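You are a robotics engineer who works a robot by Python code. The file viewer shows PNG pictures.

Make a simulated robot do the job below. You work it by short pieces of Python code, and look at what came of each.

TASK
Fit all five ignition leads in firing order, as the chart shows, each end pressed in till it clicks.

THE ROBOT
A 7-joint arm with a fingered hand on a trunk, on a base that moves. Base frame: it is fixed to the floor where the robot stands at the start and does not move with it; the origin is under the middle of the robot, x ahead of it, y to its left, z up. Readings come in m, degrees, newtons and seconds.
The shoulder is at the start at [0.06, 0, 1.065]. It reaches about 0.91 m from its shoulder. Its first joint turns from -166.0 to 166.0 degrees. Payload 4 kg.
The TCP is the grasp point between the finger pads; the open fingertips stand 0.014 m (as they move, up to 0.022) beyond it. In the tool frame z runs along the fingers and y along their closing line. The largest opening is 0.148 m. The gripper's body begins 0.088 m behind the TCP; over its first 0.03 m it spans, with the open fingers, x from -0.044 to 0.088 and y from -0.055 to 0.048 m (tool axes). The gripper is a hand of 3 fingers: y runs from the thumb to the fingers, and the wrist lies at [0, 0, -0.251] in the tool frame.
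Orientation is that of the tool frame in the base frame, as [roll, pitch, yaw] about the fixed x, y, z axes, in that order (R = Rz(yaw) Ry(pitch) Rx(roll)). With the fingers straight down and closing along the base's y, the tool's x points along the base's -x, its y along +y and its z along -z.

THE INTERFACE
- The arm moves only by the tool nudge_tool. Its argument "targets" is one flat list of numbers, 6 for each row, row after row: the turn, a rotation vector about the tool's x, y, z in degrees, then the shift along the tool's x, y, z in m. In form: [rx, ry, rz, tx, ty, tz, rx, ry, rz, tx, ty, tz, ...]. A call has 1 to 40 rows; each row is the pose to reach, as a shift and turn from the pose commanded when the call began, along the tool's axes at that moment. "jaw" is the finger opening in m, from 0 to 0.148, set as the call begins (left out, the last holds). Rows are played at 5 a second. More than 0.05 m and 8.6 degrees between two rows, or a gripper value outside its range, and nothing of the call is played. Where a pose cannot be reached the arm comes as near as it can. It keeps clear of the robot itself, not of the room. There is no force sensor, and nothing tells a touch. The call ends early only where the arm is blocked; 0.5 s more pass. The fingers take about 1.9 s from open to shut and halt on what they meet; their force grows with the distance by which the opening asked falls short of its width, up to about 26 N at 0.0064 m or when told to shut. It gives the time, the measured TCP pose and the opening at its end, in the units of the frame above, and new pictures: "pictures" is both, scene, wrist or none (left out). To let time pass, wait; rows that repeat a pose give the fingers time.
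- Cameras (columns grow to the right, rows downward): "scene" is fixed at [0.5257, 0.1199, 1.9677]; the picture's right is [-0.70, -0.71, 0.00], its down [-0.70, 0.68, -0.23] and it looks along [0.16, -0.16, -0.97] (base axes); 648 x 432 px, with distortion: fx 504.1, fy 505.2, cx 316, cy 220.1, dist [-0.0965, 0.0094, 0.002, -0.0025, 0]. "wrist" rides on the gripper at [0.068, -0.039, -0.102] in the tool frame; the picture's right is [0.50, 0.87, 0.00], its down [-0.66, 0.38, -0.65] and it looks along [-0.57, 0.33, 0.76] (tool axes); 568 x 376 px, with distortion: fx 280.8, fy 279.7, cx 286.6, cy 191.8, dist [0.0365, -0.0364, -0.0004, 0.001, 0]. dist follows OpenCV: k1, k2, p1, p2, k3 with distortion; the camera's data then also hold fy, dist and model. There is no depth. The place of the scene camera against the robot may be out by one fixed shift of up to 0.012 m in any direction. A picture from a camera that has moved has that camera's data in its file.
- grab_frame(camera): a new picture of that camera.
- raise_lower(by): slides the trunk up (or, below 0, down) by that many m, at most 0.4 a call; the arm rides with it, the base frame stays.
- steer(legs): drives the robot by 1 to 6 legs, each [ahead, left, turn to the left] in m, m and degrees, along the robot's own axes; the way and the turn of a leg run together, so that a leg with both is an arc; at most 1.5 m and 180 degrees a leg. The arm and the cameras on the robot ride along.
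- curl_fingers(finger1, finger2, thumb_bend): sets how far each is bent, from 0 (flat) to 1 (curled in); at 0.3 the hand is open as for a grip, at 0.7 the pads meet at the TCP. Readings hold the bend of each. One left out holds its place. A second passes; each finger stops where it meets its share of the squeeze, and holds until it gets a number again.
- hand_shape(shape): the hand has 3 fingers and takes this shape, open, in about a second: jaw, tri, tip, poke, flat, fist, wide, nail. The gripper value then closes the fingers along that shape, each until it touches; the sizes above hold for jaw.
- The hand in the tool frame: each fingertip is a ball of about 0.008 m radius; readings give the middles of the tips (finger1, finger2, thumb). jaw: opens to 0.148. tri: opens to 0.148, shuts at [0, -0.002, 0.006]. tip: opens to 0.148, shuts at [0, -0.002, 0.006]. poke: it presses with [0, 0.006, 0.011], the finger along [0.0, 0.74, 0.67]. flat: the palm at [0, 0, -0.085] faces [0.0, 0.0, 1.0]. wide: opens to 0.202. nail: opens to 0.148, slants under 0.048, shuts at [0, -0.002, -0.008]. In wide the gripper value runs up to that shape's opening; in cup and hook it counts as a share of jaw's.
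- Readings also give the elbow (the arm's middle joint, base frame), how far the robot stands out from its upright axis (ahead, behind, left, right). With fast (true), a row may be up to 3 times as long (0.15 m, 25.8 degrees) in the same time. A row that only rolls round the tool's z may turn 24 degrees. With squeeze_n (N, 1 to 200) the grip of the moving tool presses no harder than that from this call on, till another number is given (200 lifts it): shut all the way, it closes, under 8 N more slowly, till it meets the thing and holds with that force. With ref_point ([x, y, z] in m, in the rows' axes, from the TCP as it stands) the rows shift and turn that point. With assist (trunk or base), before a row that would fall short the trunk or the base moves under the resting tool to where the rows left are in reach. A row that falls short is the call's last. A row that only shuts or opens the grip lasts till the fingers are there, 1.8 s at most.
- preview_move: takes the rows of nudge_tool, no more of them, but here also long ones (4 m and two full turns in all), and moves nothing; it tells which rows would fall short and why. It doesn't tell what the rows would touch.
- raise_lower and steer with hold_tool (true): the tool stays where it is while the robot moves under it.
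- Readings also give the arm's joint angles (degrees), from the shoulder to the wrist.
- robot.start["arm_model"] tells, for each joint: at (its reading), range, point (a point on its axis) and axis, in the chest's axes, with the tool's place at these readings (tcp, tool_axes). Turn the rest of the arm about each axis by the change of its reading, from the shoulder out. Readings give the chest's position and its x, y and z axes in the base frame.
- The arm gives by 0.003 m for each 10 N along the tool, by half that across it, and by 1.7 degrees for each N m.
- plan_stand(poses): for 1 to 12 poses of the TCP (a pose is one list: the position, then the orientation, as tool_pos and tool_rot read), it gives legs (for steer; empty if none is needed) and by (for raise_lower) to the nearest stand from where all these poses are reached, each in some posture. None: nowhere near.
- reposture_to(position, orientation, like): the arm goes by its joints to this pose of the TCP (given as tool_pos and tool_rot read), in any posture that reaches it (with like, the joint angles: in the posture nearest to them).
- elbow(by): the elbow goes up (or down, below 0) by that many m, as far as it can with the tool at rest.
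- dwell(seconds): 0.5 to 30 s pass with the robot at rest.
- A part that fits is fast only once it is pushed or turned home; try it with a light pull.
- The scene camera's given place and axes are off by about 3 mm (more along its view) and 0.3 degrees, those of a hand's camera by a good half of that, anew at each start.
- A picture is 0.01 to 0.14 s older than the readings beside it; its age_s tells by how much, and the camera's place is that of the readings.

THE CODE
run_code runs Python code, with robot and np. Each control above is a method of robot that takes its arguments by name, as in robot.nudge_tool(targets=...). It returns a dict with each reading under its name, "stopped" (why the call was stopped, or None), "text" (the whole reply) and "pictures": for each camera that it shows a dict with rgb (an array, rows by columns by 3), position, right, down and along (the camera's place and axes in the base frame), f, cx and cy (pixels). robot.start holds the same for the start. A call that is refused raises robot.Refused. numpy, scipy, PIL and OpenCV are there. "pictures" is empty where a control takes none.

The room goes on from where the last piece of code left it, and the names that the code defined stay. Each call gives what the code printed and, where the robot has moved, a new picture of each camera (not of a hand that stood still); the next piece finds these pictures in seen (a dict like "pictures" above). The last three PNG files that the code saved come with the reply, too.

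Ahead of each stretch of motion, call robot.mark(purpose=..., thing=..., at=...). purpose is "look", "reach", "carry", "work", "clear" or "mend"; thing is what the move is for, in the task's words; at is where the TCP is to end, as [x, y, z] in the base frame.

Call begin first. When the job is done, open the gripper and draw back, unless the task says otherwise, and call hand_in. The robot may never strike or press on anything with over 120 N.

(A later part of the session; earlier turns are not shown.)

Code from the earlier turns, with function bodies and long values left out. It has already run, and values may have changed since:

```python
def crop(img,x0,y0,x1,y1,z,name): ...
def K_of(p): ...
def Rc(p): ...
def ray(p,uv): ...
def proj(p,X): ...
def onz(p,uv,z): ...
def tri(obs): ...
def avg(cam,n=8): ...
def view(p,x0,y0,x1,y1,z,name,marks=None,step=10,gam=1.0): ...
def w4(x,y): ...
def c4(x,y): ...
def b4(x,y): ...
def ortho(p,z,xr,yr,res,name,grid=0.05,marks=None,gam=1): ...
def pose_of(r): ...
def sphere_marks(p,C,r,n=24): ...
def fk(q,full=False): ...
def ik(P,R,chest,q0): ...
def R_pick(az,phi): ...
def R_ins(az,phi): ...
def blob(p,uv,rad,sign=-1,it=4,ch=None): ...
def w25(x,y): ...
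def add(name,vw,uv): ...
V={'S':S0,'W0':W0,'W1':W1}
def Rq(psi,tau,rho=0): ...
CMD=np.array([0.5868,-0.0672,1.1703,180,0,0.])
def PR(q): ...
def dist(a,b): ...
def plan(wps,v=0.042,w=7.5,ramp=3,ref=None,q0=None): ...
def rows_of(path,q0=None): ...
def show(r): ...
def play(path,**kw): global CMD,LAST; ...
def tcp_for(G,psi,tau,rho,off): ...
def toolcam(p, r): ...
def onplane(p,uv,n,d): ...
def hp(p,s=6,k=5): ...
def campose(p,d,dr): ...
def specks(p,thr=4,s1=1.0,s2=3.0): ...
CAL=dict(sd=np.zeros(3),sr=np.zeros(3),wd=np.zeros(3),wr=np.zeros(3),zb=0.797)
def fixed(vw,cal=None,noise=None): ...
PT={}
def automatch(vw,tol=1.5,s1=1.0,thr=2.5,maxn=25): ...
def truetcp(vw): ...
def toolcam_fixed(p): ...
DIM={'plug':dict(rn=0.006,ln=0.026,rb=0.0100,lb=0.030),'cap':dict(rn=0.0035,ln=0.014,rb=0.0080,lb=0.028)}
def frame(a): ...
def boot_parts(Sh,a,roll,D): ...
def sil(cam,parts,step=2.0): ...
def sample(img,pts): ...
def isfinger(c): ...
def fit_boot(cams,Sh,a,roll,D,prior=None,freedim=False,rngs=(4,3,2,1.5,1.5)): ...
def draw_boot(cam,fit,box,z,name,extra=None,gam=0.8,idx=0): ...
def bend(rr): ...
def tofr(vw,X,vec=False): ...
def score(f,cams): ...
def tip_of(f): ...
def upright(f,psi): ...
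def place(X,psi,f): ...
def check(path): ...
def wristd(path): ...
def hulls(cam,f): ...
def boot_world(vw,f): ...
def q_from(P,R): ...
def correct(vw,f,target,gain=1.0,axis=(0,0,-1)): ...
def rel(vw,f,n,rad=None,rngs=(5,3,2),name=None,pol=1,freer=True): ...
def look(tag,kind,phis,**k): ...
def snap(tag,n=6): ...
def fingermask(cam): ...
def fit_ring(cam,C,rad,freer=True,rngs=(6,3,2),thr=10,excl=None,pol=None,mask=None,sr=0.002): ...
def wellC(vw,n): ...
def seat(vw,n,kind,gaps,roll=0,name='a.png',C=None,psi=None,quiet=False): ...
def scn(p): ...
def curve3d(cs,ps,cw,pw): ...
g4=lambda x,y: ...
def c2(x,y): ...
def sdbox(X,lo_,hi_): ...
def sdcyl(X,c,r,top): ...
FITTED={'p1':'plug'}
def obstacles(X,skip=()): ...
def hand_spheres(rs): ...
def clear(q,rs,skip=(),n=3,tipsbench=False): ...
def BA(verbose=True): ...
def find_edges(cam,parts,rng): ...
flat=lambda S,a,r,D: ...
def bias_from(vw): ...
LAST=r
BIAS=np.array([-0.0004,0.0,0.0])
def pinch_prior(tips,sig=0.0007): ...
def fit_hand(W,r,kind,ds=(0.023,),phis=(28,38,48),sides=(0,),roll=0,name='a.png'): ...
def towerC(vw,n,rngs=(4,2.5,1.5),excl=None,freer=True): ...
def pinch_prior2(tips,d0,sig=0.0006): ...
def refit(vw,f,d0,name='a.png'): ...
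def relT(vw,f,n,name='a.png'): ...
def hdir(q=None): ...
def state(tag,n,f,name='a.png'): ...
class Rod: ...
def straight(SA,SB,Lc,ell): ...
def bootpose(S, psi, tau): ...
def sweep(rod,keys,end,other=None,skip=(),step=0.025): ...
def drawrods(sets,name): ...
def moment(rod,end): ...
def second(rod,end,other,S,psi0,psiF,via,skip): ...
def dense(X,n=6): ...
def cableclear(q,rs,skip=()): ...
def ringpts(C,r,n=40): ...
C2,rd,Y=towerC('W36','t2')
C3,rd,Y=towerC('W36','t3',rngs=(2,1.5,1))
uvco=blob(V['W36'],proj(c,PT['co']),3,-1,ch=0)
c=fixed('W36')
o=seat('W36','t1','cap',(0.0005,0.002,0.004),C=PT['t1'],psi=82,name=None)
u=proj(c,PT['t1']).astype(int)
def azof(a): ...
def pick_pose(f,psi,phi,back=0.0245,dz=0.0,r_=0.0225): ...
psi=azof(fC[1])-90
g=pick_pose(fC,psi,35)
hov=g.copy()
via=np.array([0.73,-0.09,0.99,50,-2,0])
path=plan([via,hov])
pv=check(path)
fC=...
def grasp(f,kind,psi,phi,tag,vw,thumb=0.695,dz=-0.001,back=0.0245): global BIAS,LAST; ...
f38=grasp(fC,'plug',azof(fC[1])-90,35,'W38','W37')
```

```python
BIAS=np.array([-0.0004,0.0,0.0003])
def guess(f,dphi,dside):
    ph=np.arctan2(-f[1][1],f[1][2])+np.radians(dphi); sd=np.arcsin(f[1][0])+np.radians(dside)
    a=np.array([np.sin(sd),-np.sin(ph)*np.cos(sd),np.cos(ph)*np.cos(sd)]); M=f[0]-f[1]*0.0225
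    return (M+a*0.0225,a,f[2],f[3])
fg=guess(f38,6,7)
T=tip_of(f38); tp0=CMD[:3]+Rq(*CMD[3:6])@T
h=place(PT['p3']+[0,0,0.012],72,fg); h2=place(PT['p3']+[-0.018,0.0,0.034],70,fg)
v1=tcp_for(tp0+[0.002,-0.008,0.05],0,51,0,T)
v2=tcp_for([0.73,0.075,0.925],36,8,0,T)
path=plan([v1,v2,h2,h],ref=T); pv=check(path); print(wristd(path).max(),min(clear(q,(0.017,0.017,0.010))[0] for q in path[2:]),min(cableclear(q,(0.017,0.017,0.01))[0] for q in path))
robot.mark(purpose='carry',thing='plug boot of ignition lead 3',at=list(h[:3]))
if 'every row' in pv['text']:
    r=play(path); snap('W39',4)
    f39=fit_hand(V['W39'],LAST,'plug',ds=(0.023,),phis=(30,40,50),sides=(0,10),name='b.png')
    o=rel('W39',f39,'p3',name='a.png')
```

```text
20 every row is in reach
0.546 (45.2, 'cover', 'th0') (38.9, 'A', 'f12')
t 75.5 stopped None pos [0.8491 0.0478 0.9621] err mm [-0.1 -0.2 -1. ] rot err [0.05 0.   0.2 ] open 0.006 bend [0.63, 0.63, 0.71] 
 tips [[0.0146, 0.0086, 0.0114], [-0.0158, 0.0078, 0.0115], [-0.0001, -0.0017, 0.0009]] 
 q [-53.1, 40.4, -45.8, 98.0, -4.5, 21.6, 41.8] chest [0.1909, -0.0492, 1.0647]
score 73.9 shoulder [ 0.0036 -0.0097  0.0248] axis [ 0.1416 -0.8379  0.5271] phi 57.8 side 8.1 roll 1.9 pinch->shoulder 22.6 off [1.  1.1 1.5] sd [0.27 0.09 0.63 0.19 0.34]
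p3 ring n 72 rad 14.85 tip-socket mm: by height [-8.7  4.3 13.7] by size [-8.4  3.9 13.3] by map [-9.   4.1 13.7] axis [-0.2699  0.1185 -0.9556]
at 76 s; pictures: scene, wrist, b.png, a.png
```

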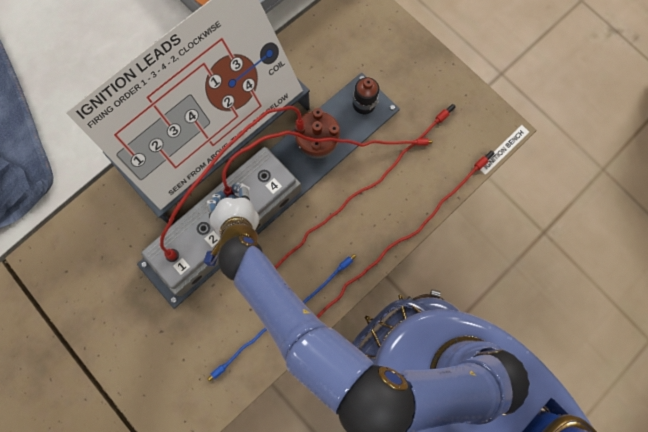

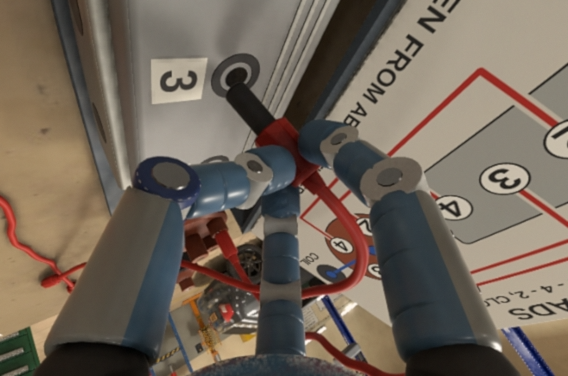

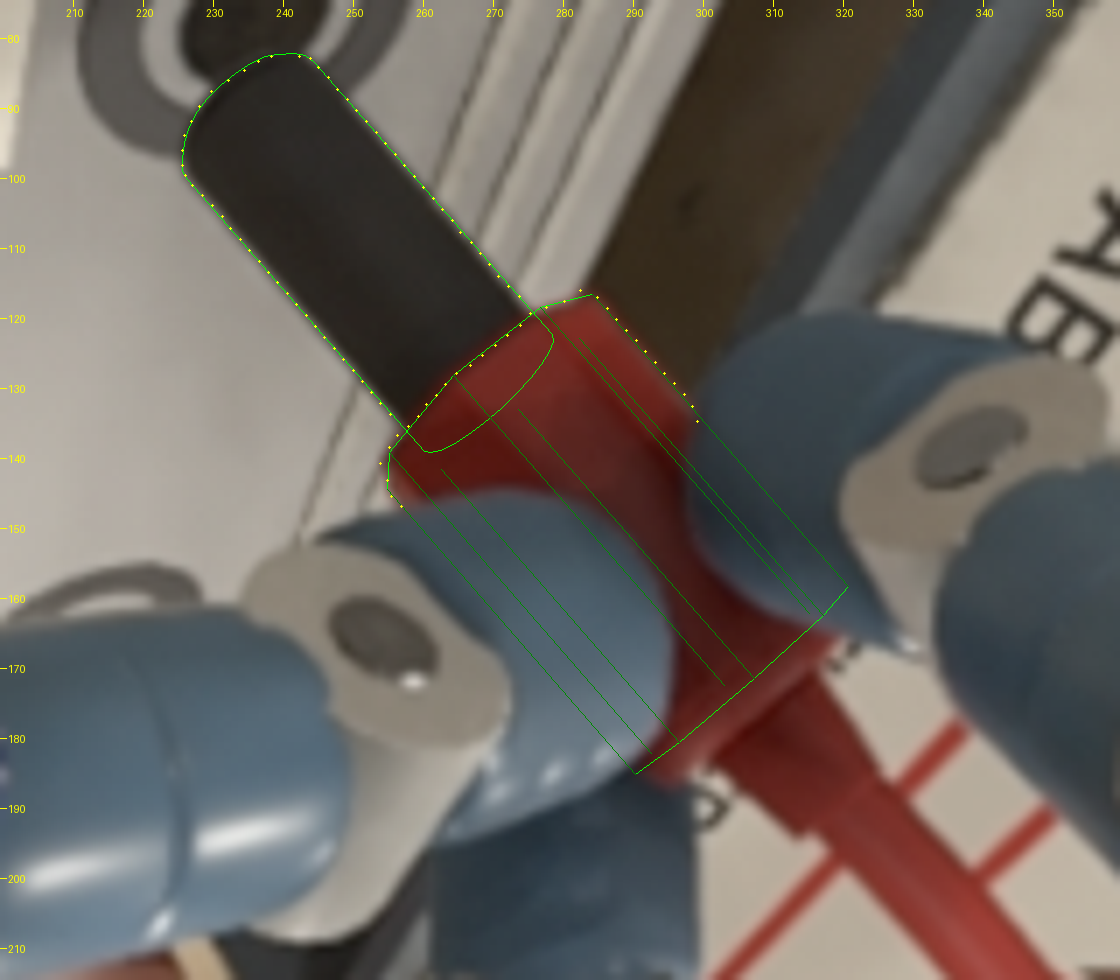

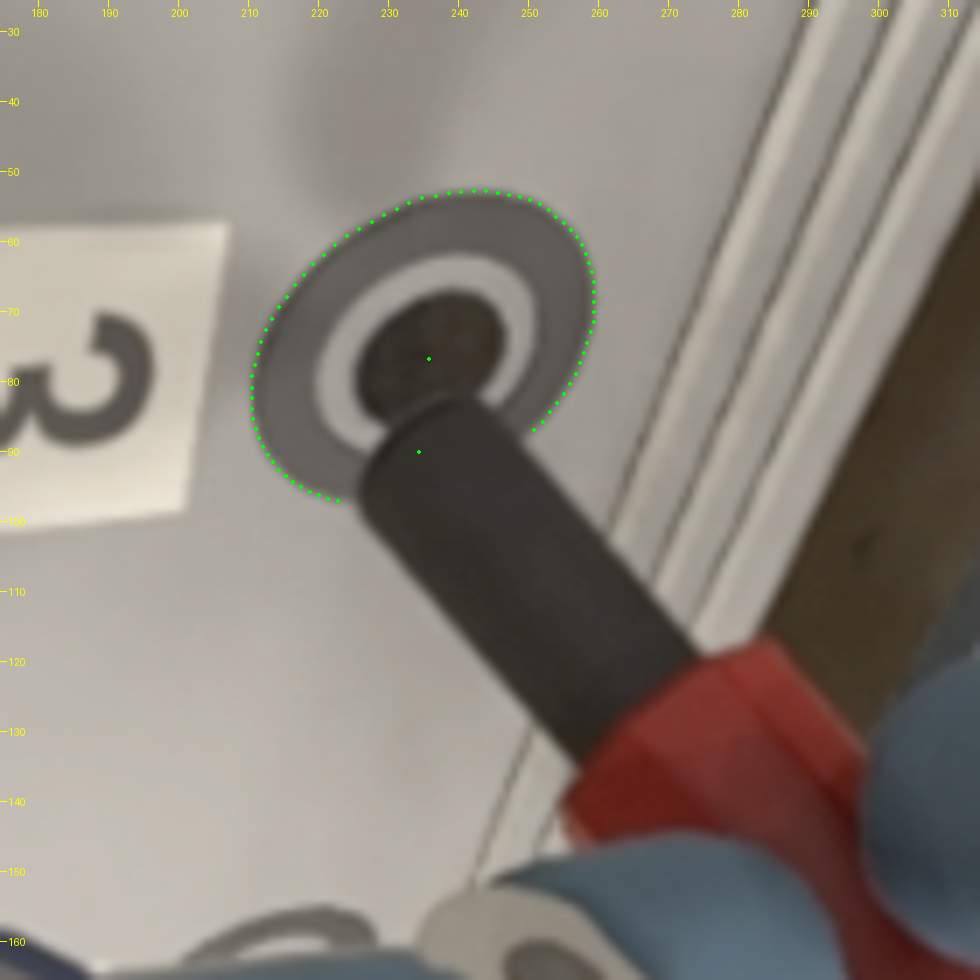

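```python
tp,ax,C,C2=o; Cm=(C+C2)/2
q=correct('W39',f39,Cm+[0,0,0.004],gain=1.0); print(q,clear(q+[0,0,-0.02,0,0,0],(0.017,0.017,0.004)))
path=plan([q],ref=tip_of(f39),v=0.015,w=6,ramp=2); pv=check(path)
if 'every row' in pv['text']:
    r=play(path); snap('W40',4)
    f40=fit_hand(V['W40'],LAST,'plug',ds=(0.023,),phis=(52,60),sides=(8,),name='b.png')
    o=rel('W40',f40,'p3',name='a.png')
```

```text
[  0.8438   0.05     0.9512  69.7532 -57.8498   8.1252] [(6.7, 'cover', 'th1'), (37.2, 'head', 'th1'), (88.1, 'chart', 'f10')]
4 every row is in reach
t 76.9 stopped None pos [0.8441 0.0499 0.9506] err mm [ 0.3 -0.1 -0.6] rot err [-0.03 -0.15 -0.03] open 0.006 bend [0.63, 0.63, 0.71] 
 tips [[0.0152, 0.0082, 0.0109], [-0.0158, 0.0078, 0.0115], [-0.0001, -0.0017, 0.0009]] 
 q [-72.1, 57.7, -65.3, 109.0, -2.1, 3.0, 57.3] chest [0.191, -0.0493, 1.0647]
score 79.9 shoulder [ 0.0036 -0.0098  0.0257] axis [ 0.1553 -0.8076  0.5689] phi 54.8 side 8.9 roll 4.9 pinch->shoulder 23.2 off [0.3 1.  1.3] sd [0.27 0.09 0.64 0.15 0.29]
p3 ring n 74 rad 15.09 tip-socket mm: by height [0.2 1.2 4.9] by size [ 2.  -0.9  3.6] by map [ 2.3 -0.1  4.9] axis [ 0.0562 -0.005  -0.9984]
at 77 s; pictures: scene, wrist, b.png, a.png
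```

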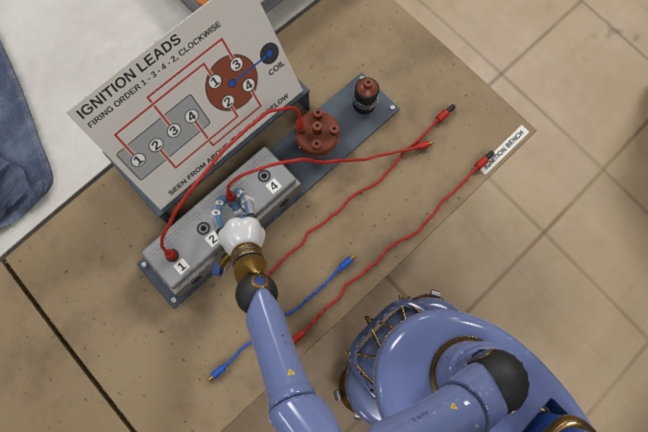

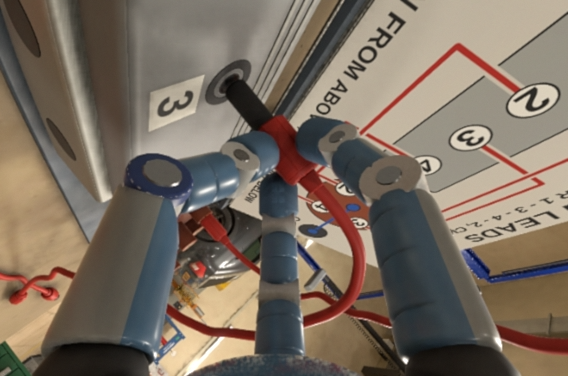

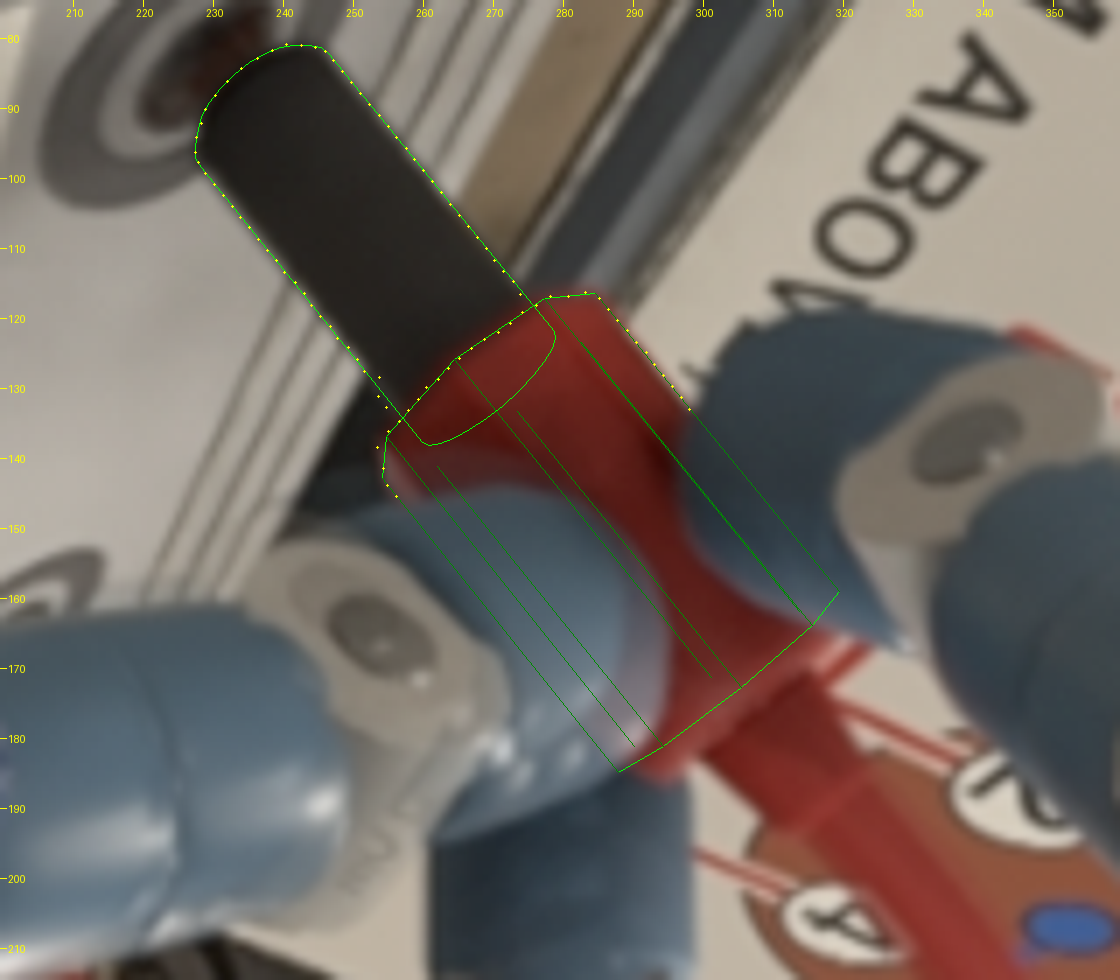

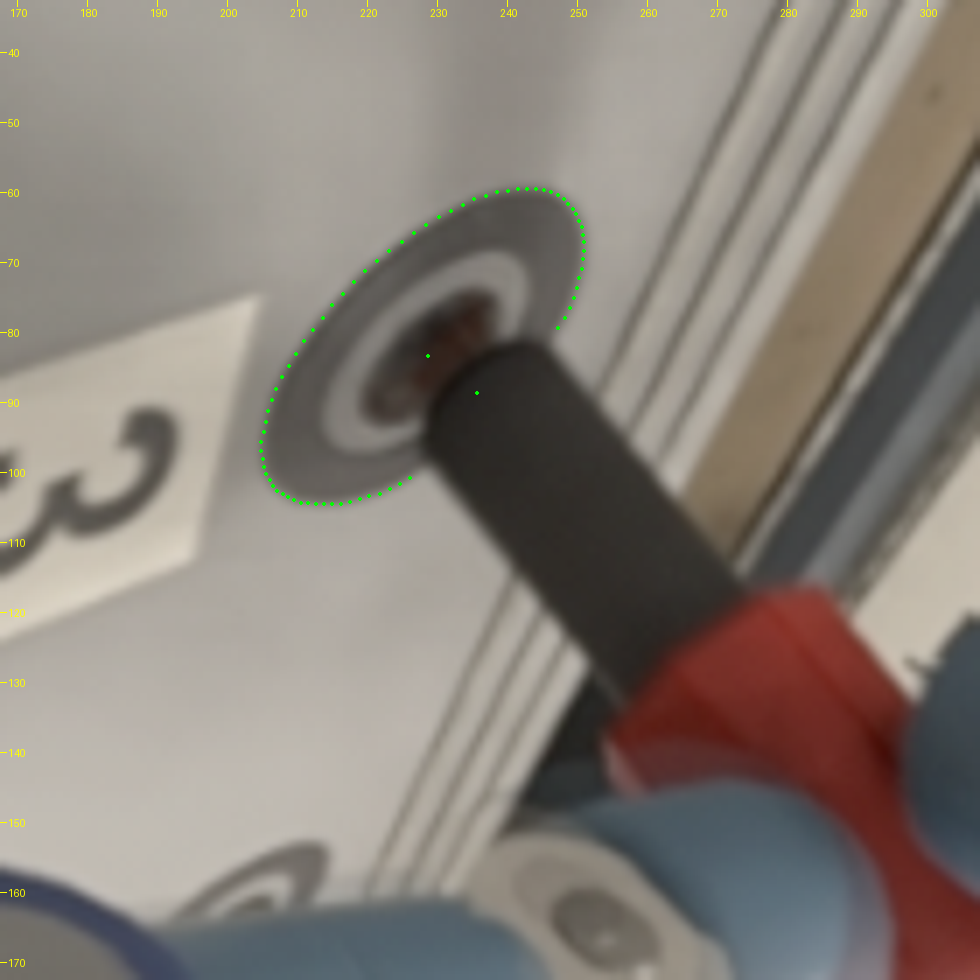

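```python
def quick(tag,f,n,d0):
    snap(tag,2); f=refit(tag,f,d0,name=None); c=fixed(tag); ex=hulls(toolcam_fixed(V[tag]),f)
    if n[0]=='p':
        C,rd,Y=fit_ring(c,PT[n],0.0148,excl=ex,pol=1,rngs=(4,2),mask=fingermask(c)); C=c['position']+(C-c['position'])*(0.35+0.65*0.0148/rd)
    else: C,rd,Y=fit_ring(c,PT[n],0.004,freer=False,pol=1,rngs=(3,2,1.5),thr=8,excl=ex,mask=fingermask(c) if False else None)
    tp,ax=boot_world(tag,f); print(n,len(Y),round(rd*1000,2),'tip-socket',np.round((tp-C)*1000,1),'axis',ax,'C-map',np.round((C-PT[n])*1000,1)); return f,tp,ax,C
f41,tp,ax,C=quick('W41',f40,'p3',0.023)
e=tp-C
if np.hypot(*e[:2])<0.005 and np.hypot(*ax[:2])<0.12:
    robot.mark(purpose='work',thing='plug boot of lead 3 into plug 3',at=list(CMD[:3]+[0,0,-e[2]-0.028]))
    Z0=CMD.copy(); Z0[:3]-=e
    r=play([Z0+[0,0,d,0,0,0] for d in(0.002,-0.002,-0.007,-0.012,-0.015)])
    snap('W42',2); o=seat('W42','p3','plug',(0.011,0.014,0.018,0.024))
```

```text
score 81.1 shoulder [ 0.0043 -0.0113  0.0246] phi 58.4 side 10.5 roll 3.5 pinch->shoulder 23.9 off [0.2 0.7 1. ] sd [0.22 0.08 0.51 0.16 0.28]
p3 73 15.07 tip-socket [-1.1  1.9  3.2] axis [ 0.0086  0.0413 -0.9991] C-map [0.5 0.5 0.8]
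t 79.5 stopped None pos [0.8437 0.0498 0.935 ] err mm [-1.2  1.7  2. ] rot err [-0.04 -0.46 -0.19] open 0.0138 bend [0.63, 0.63, 0.68] 
 tips [[0.0147, 0.009, 0.0112], [-0.0158, 0.0078, 0.0115], [0.0, -0.0153, 0.0076]] 
 q [-71.3, 60.1, -64.5, 108.9, -0.9, 1.4, 58.2] chest [0.1905, -0.0491, 1.0648]
W42 gap mm 16.3 axis [-0.0382  0.0888 -0.9953] off [ 0.1 -0.3] score 53.3 pinch-mouth [ 0.5 -4.2 38.7] C-map [-2.2  2.   0. ] lag [-0.2 -0.7  2. ]
at 80 s; pictures: scene, wrist, a.png
```

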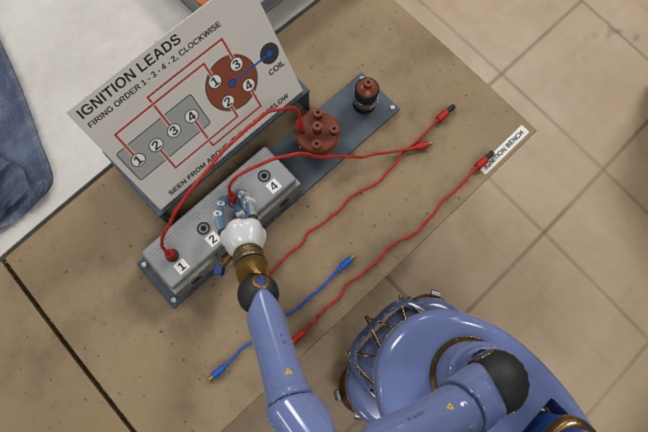

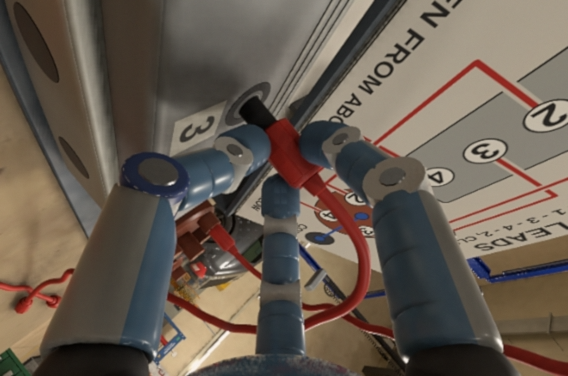

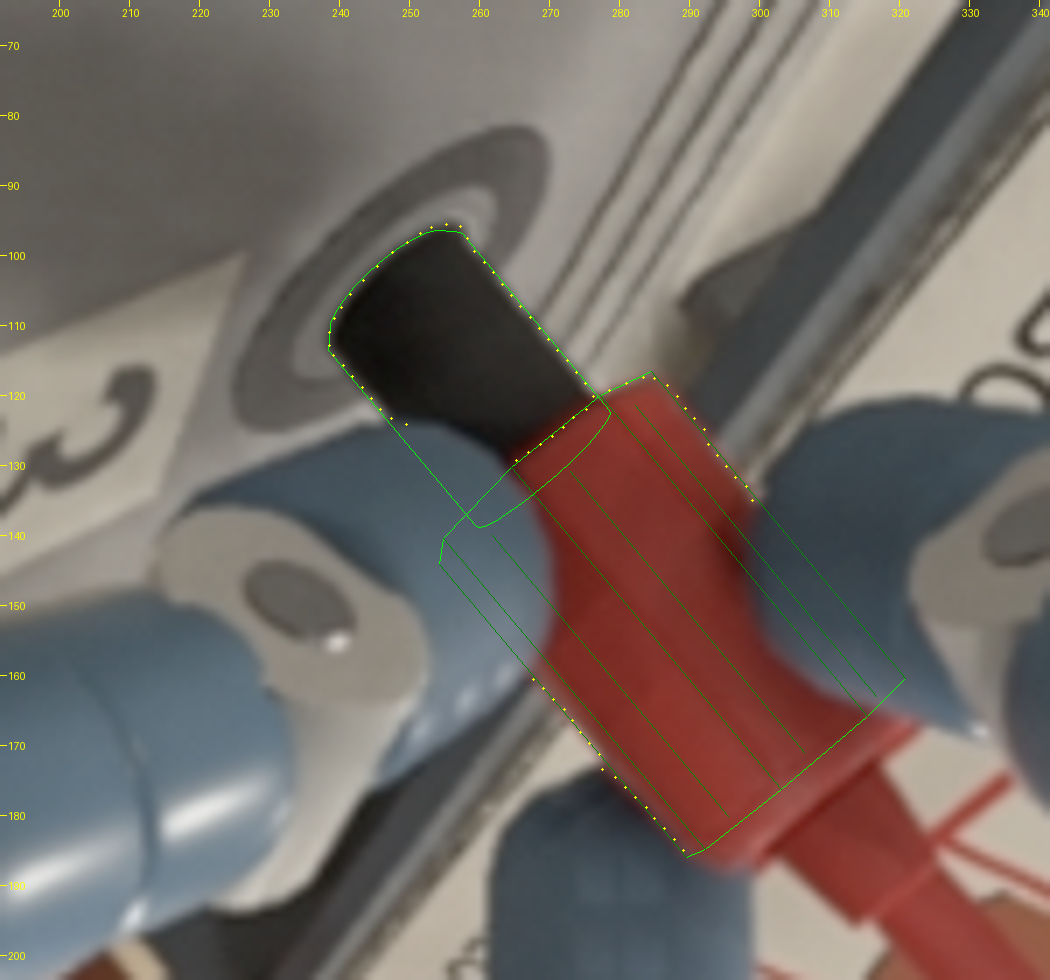

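```python
t=np.array(LAST['fingertips']); M=(t[0]+t[1])/2
Mw=CMD[:3]+Rq(*CMD[3:6])@M
q1=tcp_for(Mw+[-0.0008,0.0022,-0.004],CMD[3],-33,3,M)
path=plan([q1],ref=M,v=0.01,w=7,ramp=2); pv=check(path); print(clear(q1+[0,0,-0.014,0,0,0],(0.017,0.017,0.010)))
r=play(path); snap('W43',2); o=seat('W43','p3','plug',(0.009,0.012,0.015))
```

```text
5 every row is in reach
[(3.9, 'cover', 'th0'), (35.4, 'head', 'th0'), (83.1, 'chart', 'f10')]
t 81.0 stopped None pos [0.8458 0.0508 0.9359] err mm [0.7 0.4 0.8] rot err [-0.1  -0.28 -0.24] open 0.0133 bend [0.63, 0.63, 0.68] 
 tips [[0.0153, 0.0083, 0.0112], [-0.0142, 0.0094, 0.0109], [0.0, -0.0153, 0.0076]] 
 q [-44.1, 39.8, -36.2, 94.6, -1.5, 26.4, 40.5] chest [0.1909, -0.0493, 1.0647]
W43 gap mm 11.6 axis [ 0.0391  0.0132 -0.9991] off [-0.   0.1] score 45.4 pinch-mouth [-2.  -0.2 33.7] C-map [0.1 1.9 0. ] lag [-0.2 -0.   0.6]
at 81 s; pictures: scene, wrist, a.png
```

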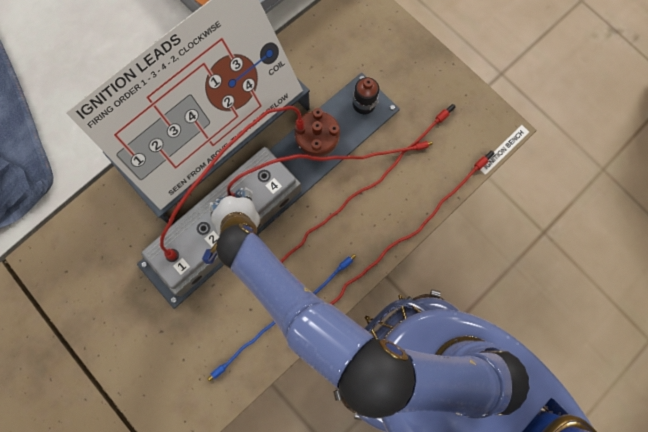

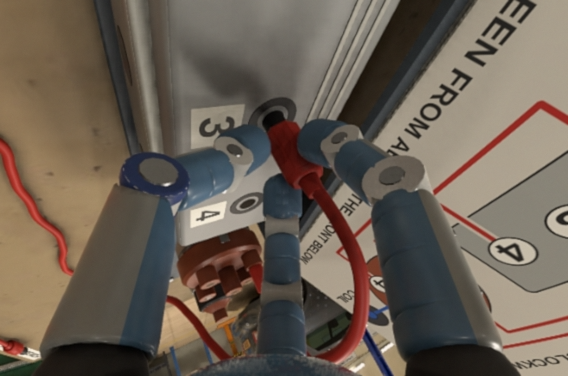

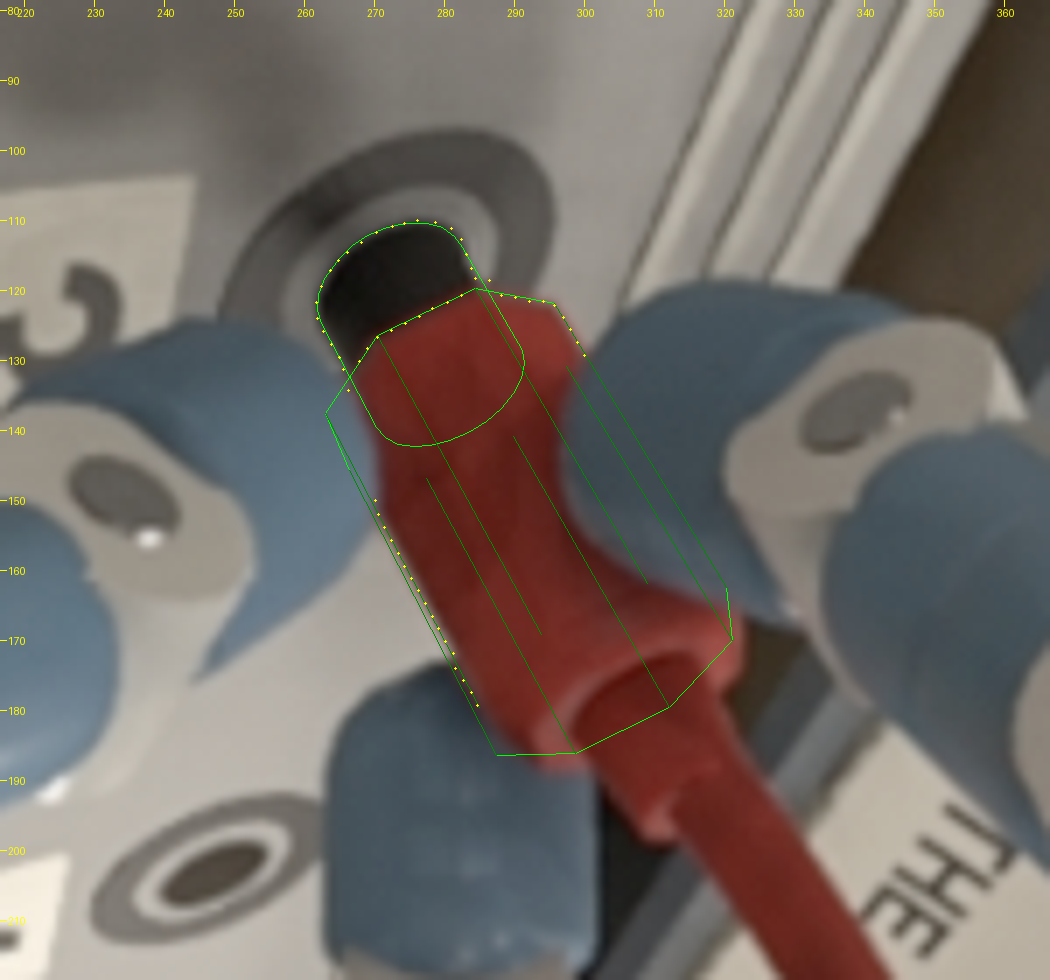

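```python
LAST=robot.curl_fingers(thumb_bend=0.695); show(LAST)
Z0=CMD.copy()
r=play([Z0+np.r_[-hdir()*l+[0,0,-d],0,0,0] for d,l in((0.005,0),(0.011,0.0005),(0.017,0.0015),(0.022,0.002),(0.025,0.0025))])
state('W44','p3',None)
```

```text
t 81.8 stopped None pos [0.8458 0.0508 0.9359] err mm [0.7 0.4 0.8] rot err [-0.1  -0.28 -0.24] open 0.0088 bend [0.63, 0.63, 0.7] 
 tips [[0.0153, 0.0083, 0.0112], [-0.0142, 0.0094, 0.0109], [-0.0001, -0.0096, 0.0059]] 
 q [-44.1, 39.8, -36.2, 94.6, -1.4, 26.4, 40.5] chest [0.1908, -0.0492, 1.0647]
t 83.1 stopped None pos [0.8427 0.0515 0.9166] err mm [-0.   0.3  6.5] rot err [-0.16 -1.01 -0.2 ] open 0.0089 bend [0.64, 0.61, 0.7] 
 tips [[0.0143, 0.0106, 0.0107], [-0.0156, 0.0115, 0.0108], [-0.0001, -0.0096, 0.0059]] 
 q [-44.5, 41.7, -36.2, 96.0, -1.1, 23.2, 41.7] chest [0.1906, -0.0507, 1.0654]
lag [0.9 0.3 7. ] pinch-mouth [-1.9  1.2 16.8]
at 83 s; pictures: scene, wrist, a.png
```

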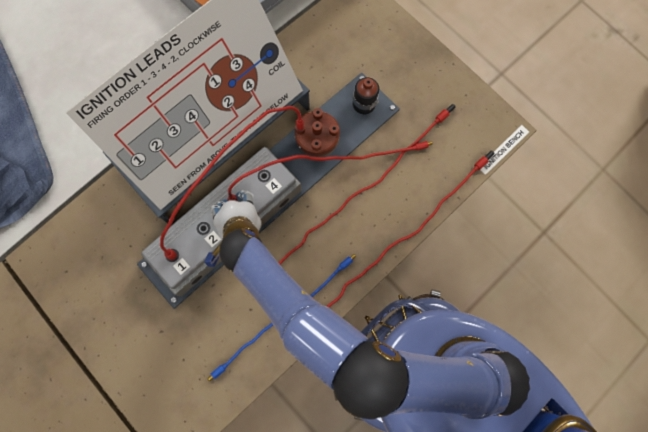

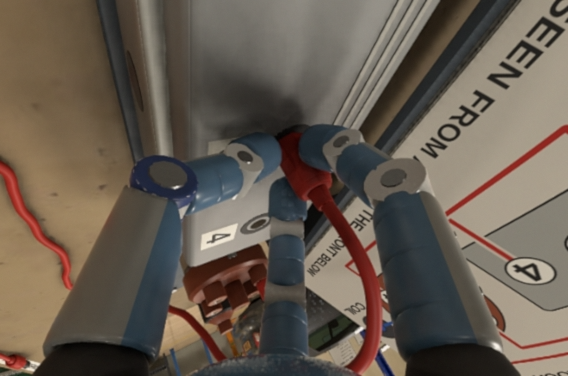

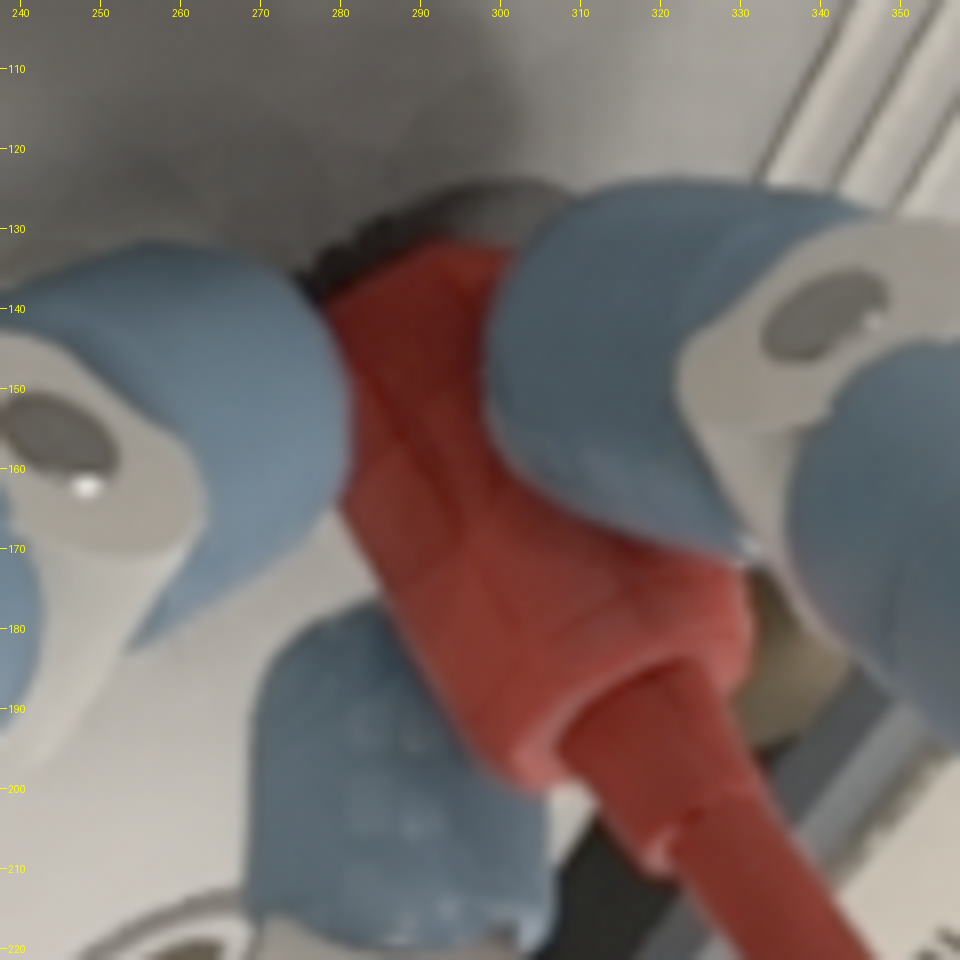

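```python
robot.mark(purpose='work',thing='light pull on the boot in plug 3',at=list(Z0[:3]+[0,0,-0.013]))
r=play([Z0+np.r_[-hdir()*l+[0,0,-d],0,0,0] for d,l in((0.020,0.0015),(0.015,0.0005),(0.0125,0))])
state('W45','p3',None)
```

```text
t 84.0 stopped None pos [0.846  0.0492 0.9217] err mm [ 0.9 -1.2 -0.9] rot err [-0.03 -0.09 -0.15] open 0.0068 bend [0.64, 0.63, 0.7] 
 tips [[0.0143, 0.0059, 0.01], [-0.0154, 0.0078, 0.0118], [-0.0001, -0.0096, 0.0059]] 
 q [-43.5, 41.1, -35.6, 95.0, -1.0, 24.8, 40.7] chest [0.1915, -0.0473, 1.0656]
lag [ 0.4  0.1 -0.5] pinch-mouth [-3.4  1.3 19.1]
at 84 s; pictures: scene, wrist, a.png
```

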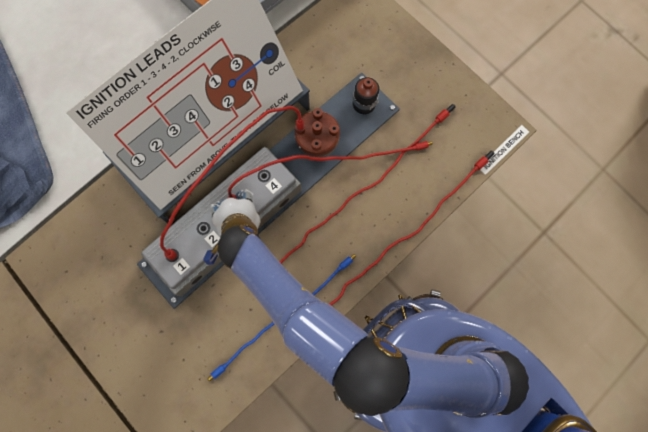

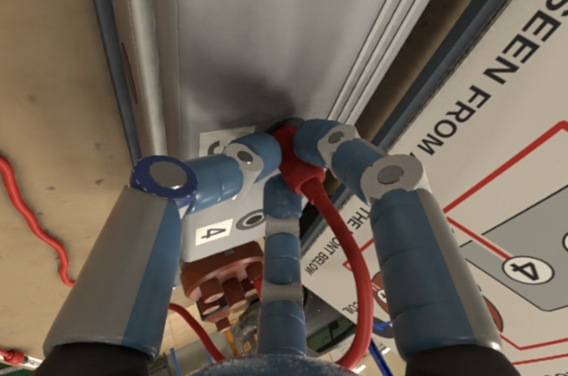

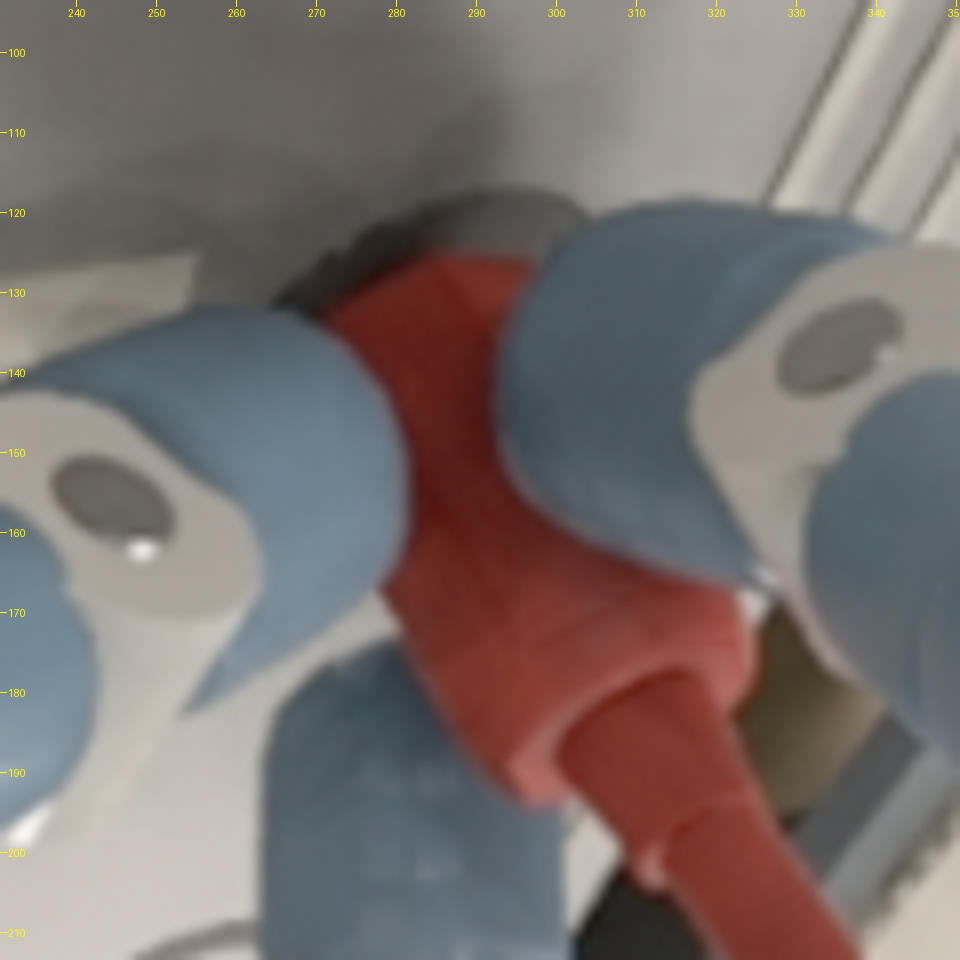

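```python
FITTED['p3']='plug'
q0=CMD.copy(); q0[2]+=0.004
a=q0.copy(); a[:3]+=-0.04*hdir()+[0,0,0.03]
b=np.array([0.72,-0.02,1.0,105,-10,0])
robot.mark(purpose='clear',thing='plug boot of lead 3',at=list(b[:3]))
path=[q0]+list(plan([a,b],q0=q0,v=0.035)); pv=check(path)
r=play(path,jaw=0.036)
snap('W46'); S46=avg('scene')
view(S46,190,70,490,260,4,'a.png'); view(V['W46'],0,0,568,376,2.5,'b.png',step=20)
```

```text
11 every row is in reach
t 86.6 stopped None pos [ 0.721  -0.0207  1.0005] err mm [ 1.  -0.7  0.5] rot err [ 0.05 -0.19 -0.  ] open 0.0369 bend [0.6, 0.6, 0.6] 
 tips [[0.0212, 0.0127, 0.0056], [-0.0236, 0.0131, 0.0055], [0.0004, -0.0258, 0.0061]] 
 q [-20.7, 17.2, -21.9, 104.2, 11.6, 50.4, -21.5] chest [0.191, -0.0474, 1.0659]
at 87 s; pictures: scene, wrist, a.png, b.png
```

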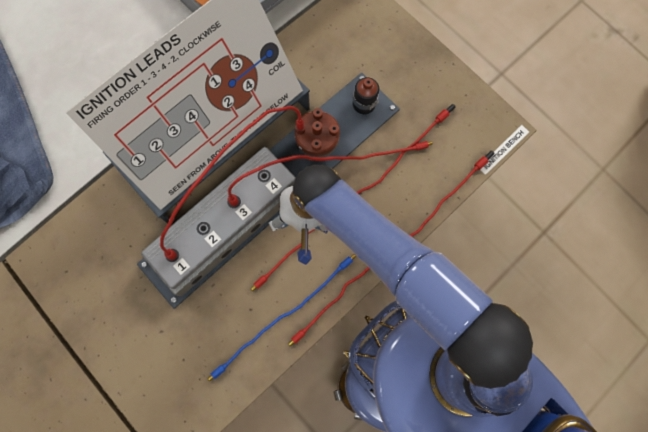

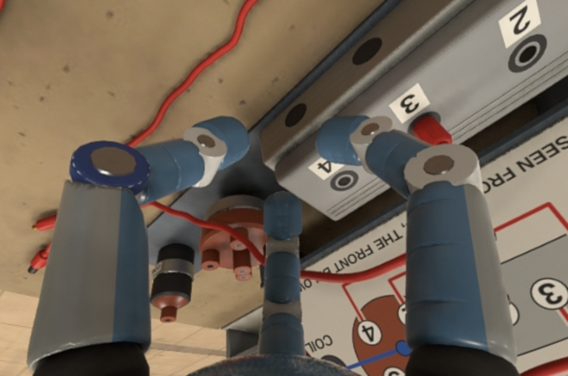

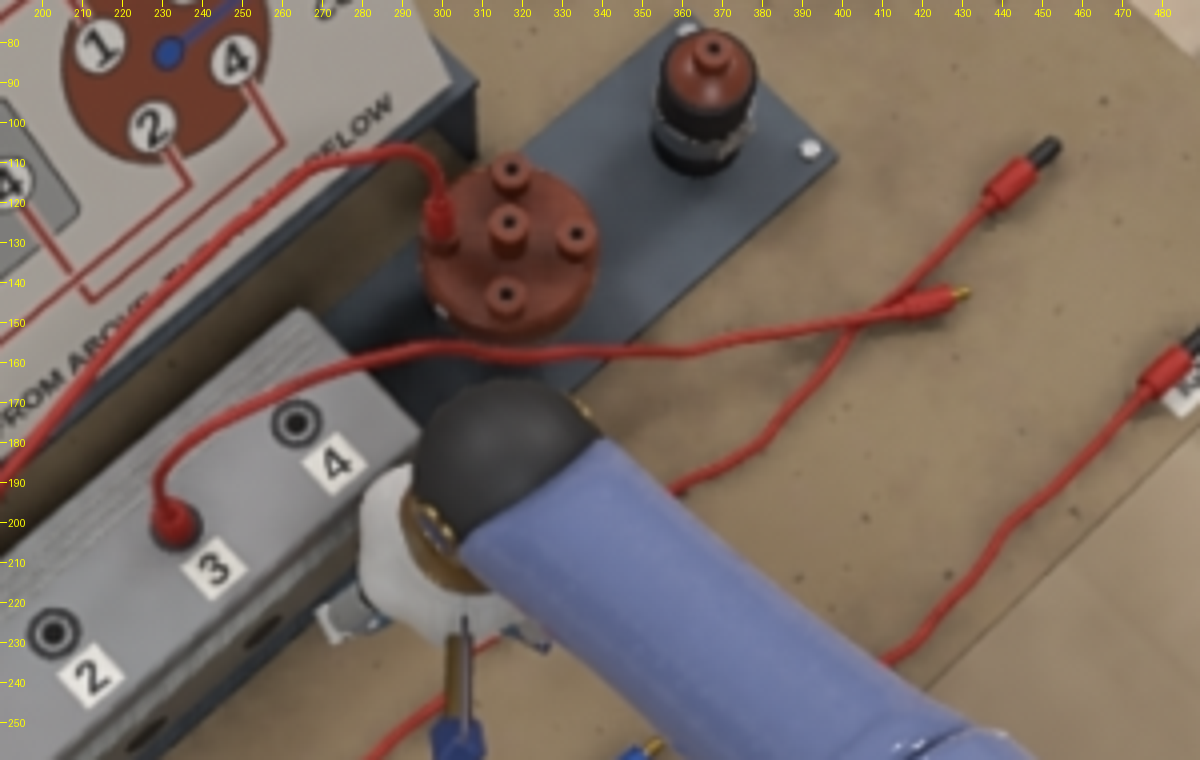

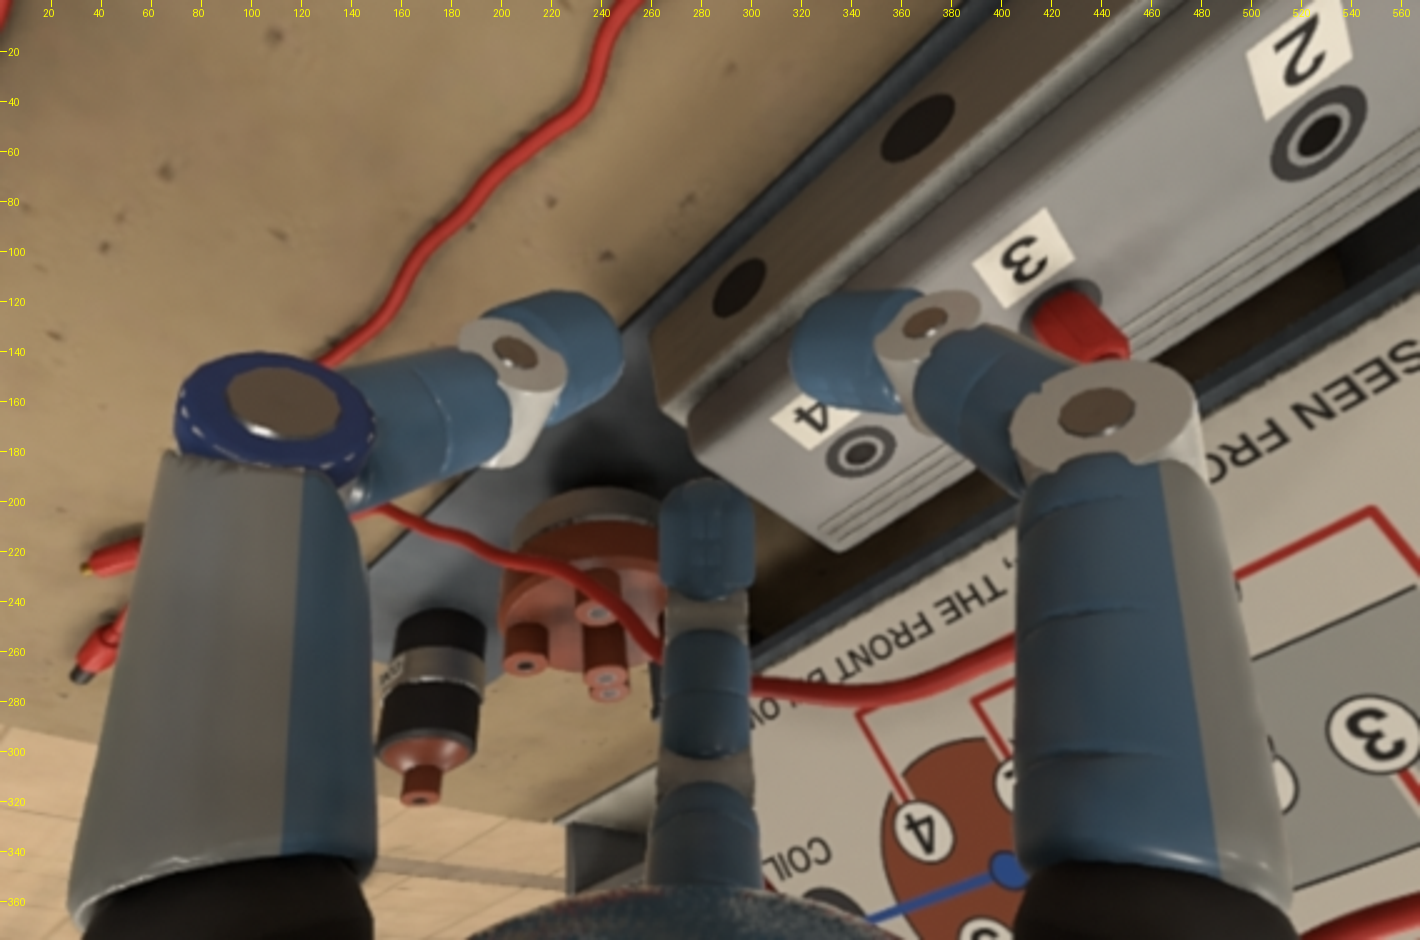

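```python
print(automatch('W46',2.5,1.3,1.8)); c=fixed('W46')
for n in('p2','p4'):
    C,rd,Y=fit_ring(c,PT[n],0.0148,pol=1,rngs=(3,2,1.5)); add(n,'W46',proj(c,C))
BA(False)
_=ortho(scn(S46),0.810,(0.60,0.80),(-0.55,-0.28),0.0002,'a.png',grid=0.02)
h4=lambda x,y:(x/4+190-.5,y/4+70-.5)
curve3d(scn(S46),[h4(*p) for p in[(968,293),(950,296),(915,302),(700,350),(600,353),(520,354),(440,346),(360,362),(280,392),(210,428)]],fixed('W46'),
 [w25(*p) for p in[(80,571),(92,566),(140,550),(250,530),(380,508),(450,535),(490,552),(560,570),(610,600),(660,655),(755,686),(850,695),(930,683),(1012,645),(1150,520)]])
```

```text
11
[ 0.657 -0.41   0.81 ] 0.1
[ 0.664 -0.402  0.805] 0.3
[ 0.677 -0.385  0.802] 0.3
[ 0.742 -0.256  0.833] 0.8
[ 0.772 -0.198  0.881] 0.3
[ 0.794 -0.156  0.917] 0.3
[ 0.812 -0.114  0.974] 0.3
[ 0.826 -0.073  1.   ] 0.6
[ 0.841 -0.033  1.006] 0.6
[0.857 0.004 0.991] 0.1
at 87 s; pictures: a.png
```

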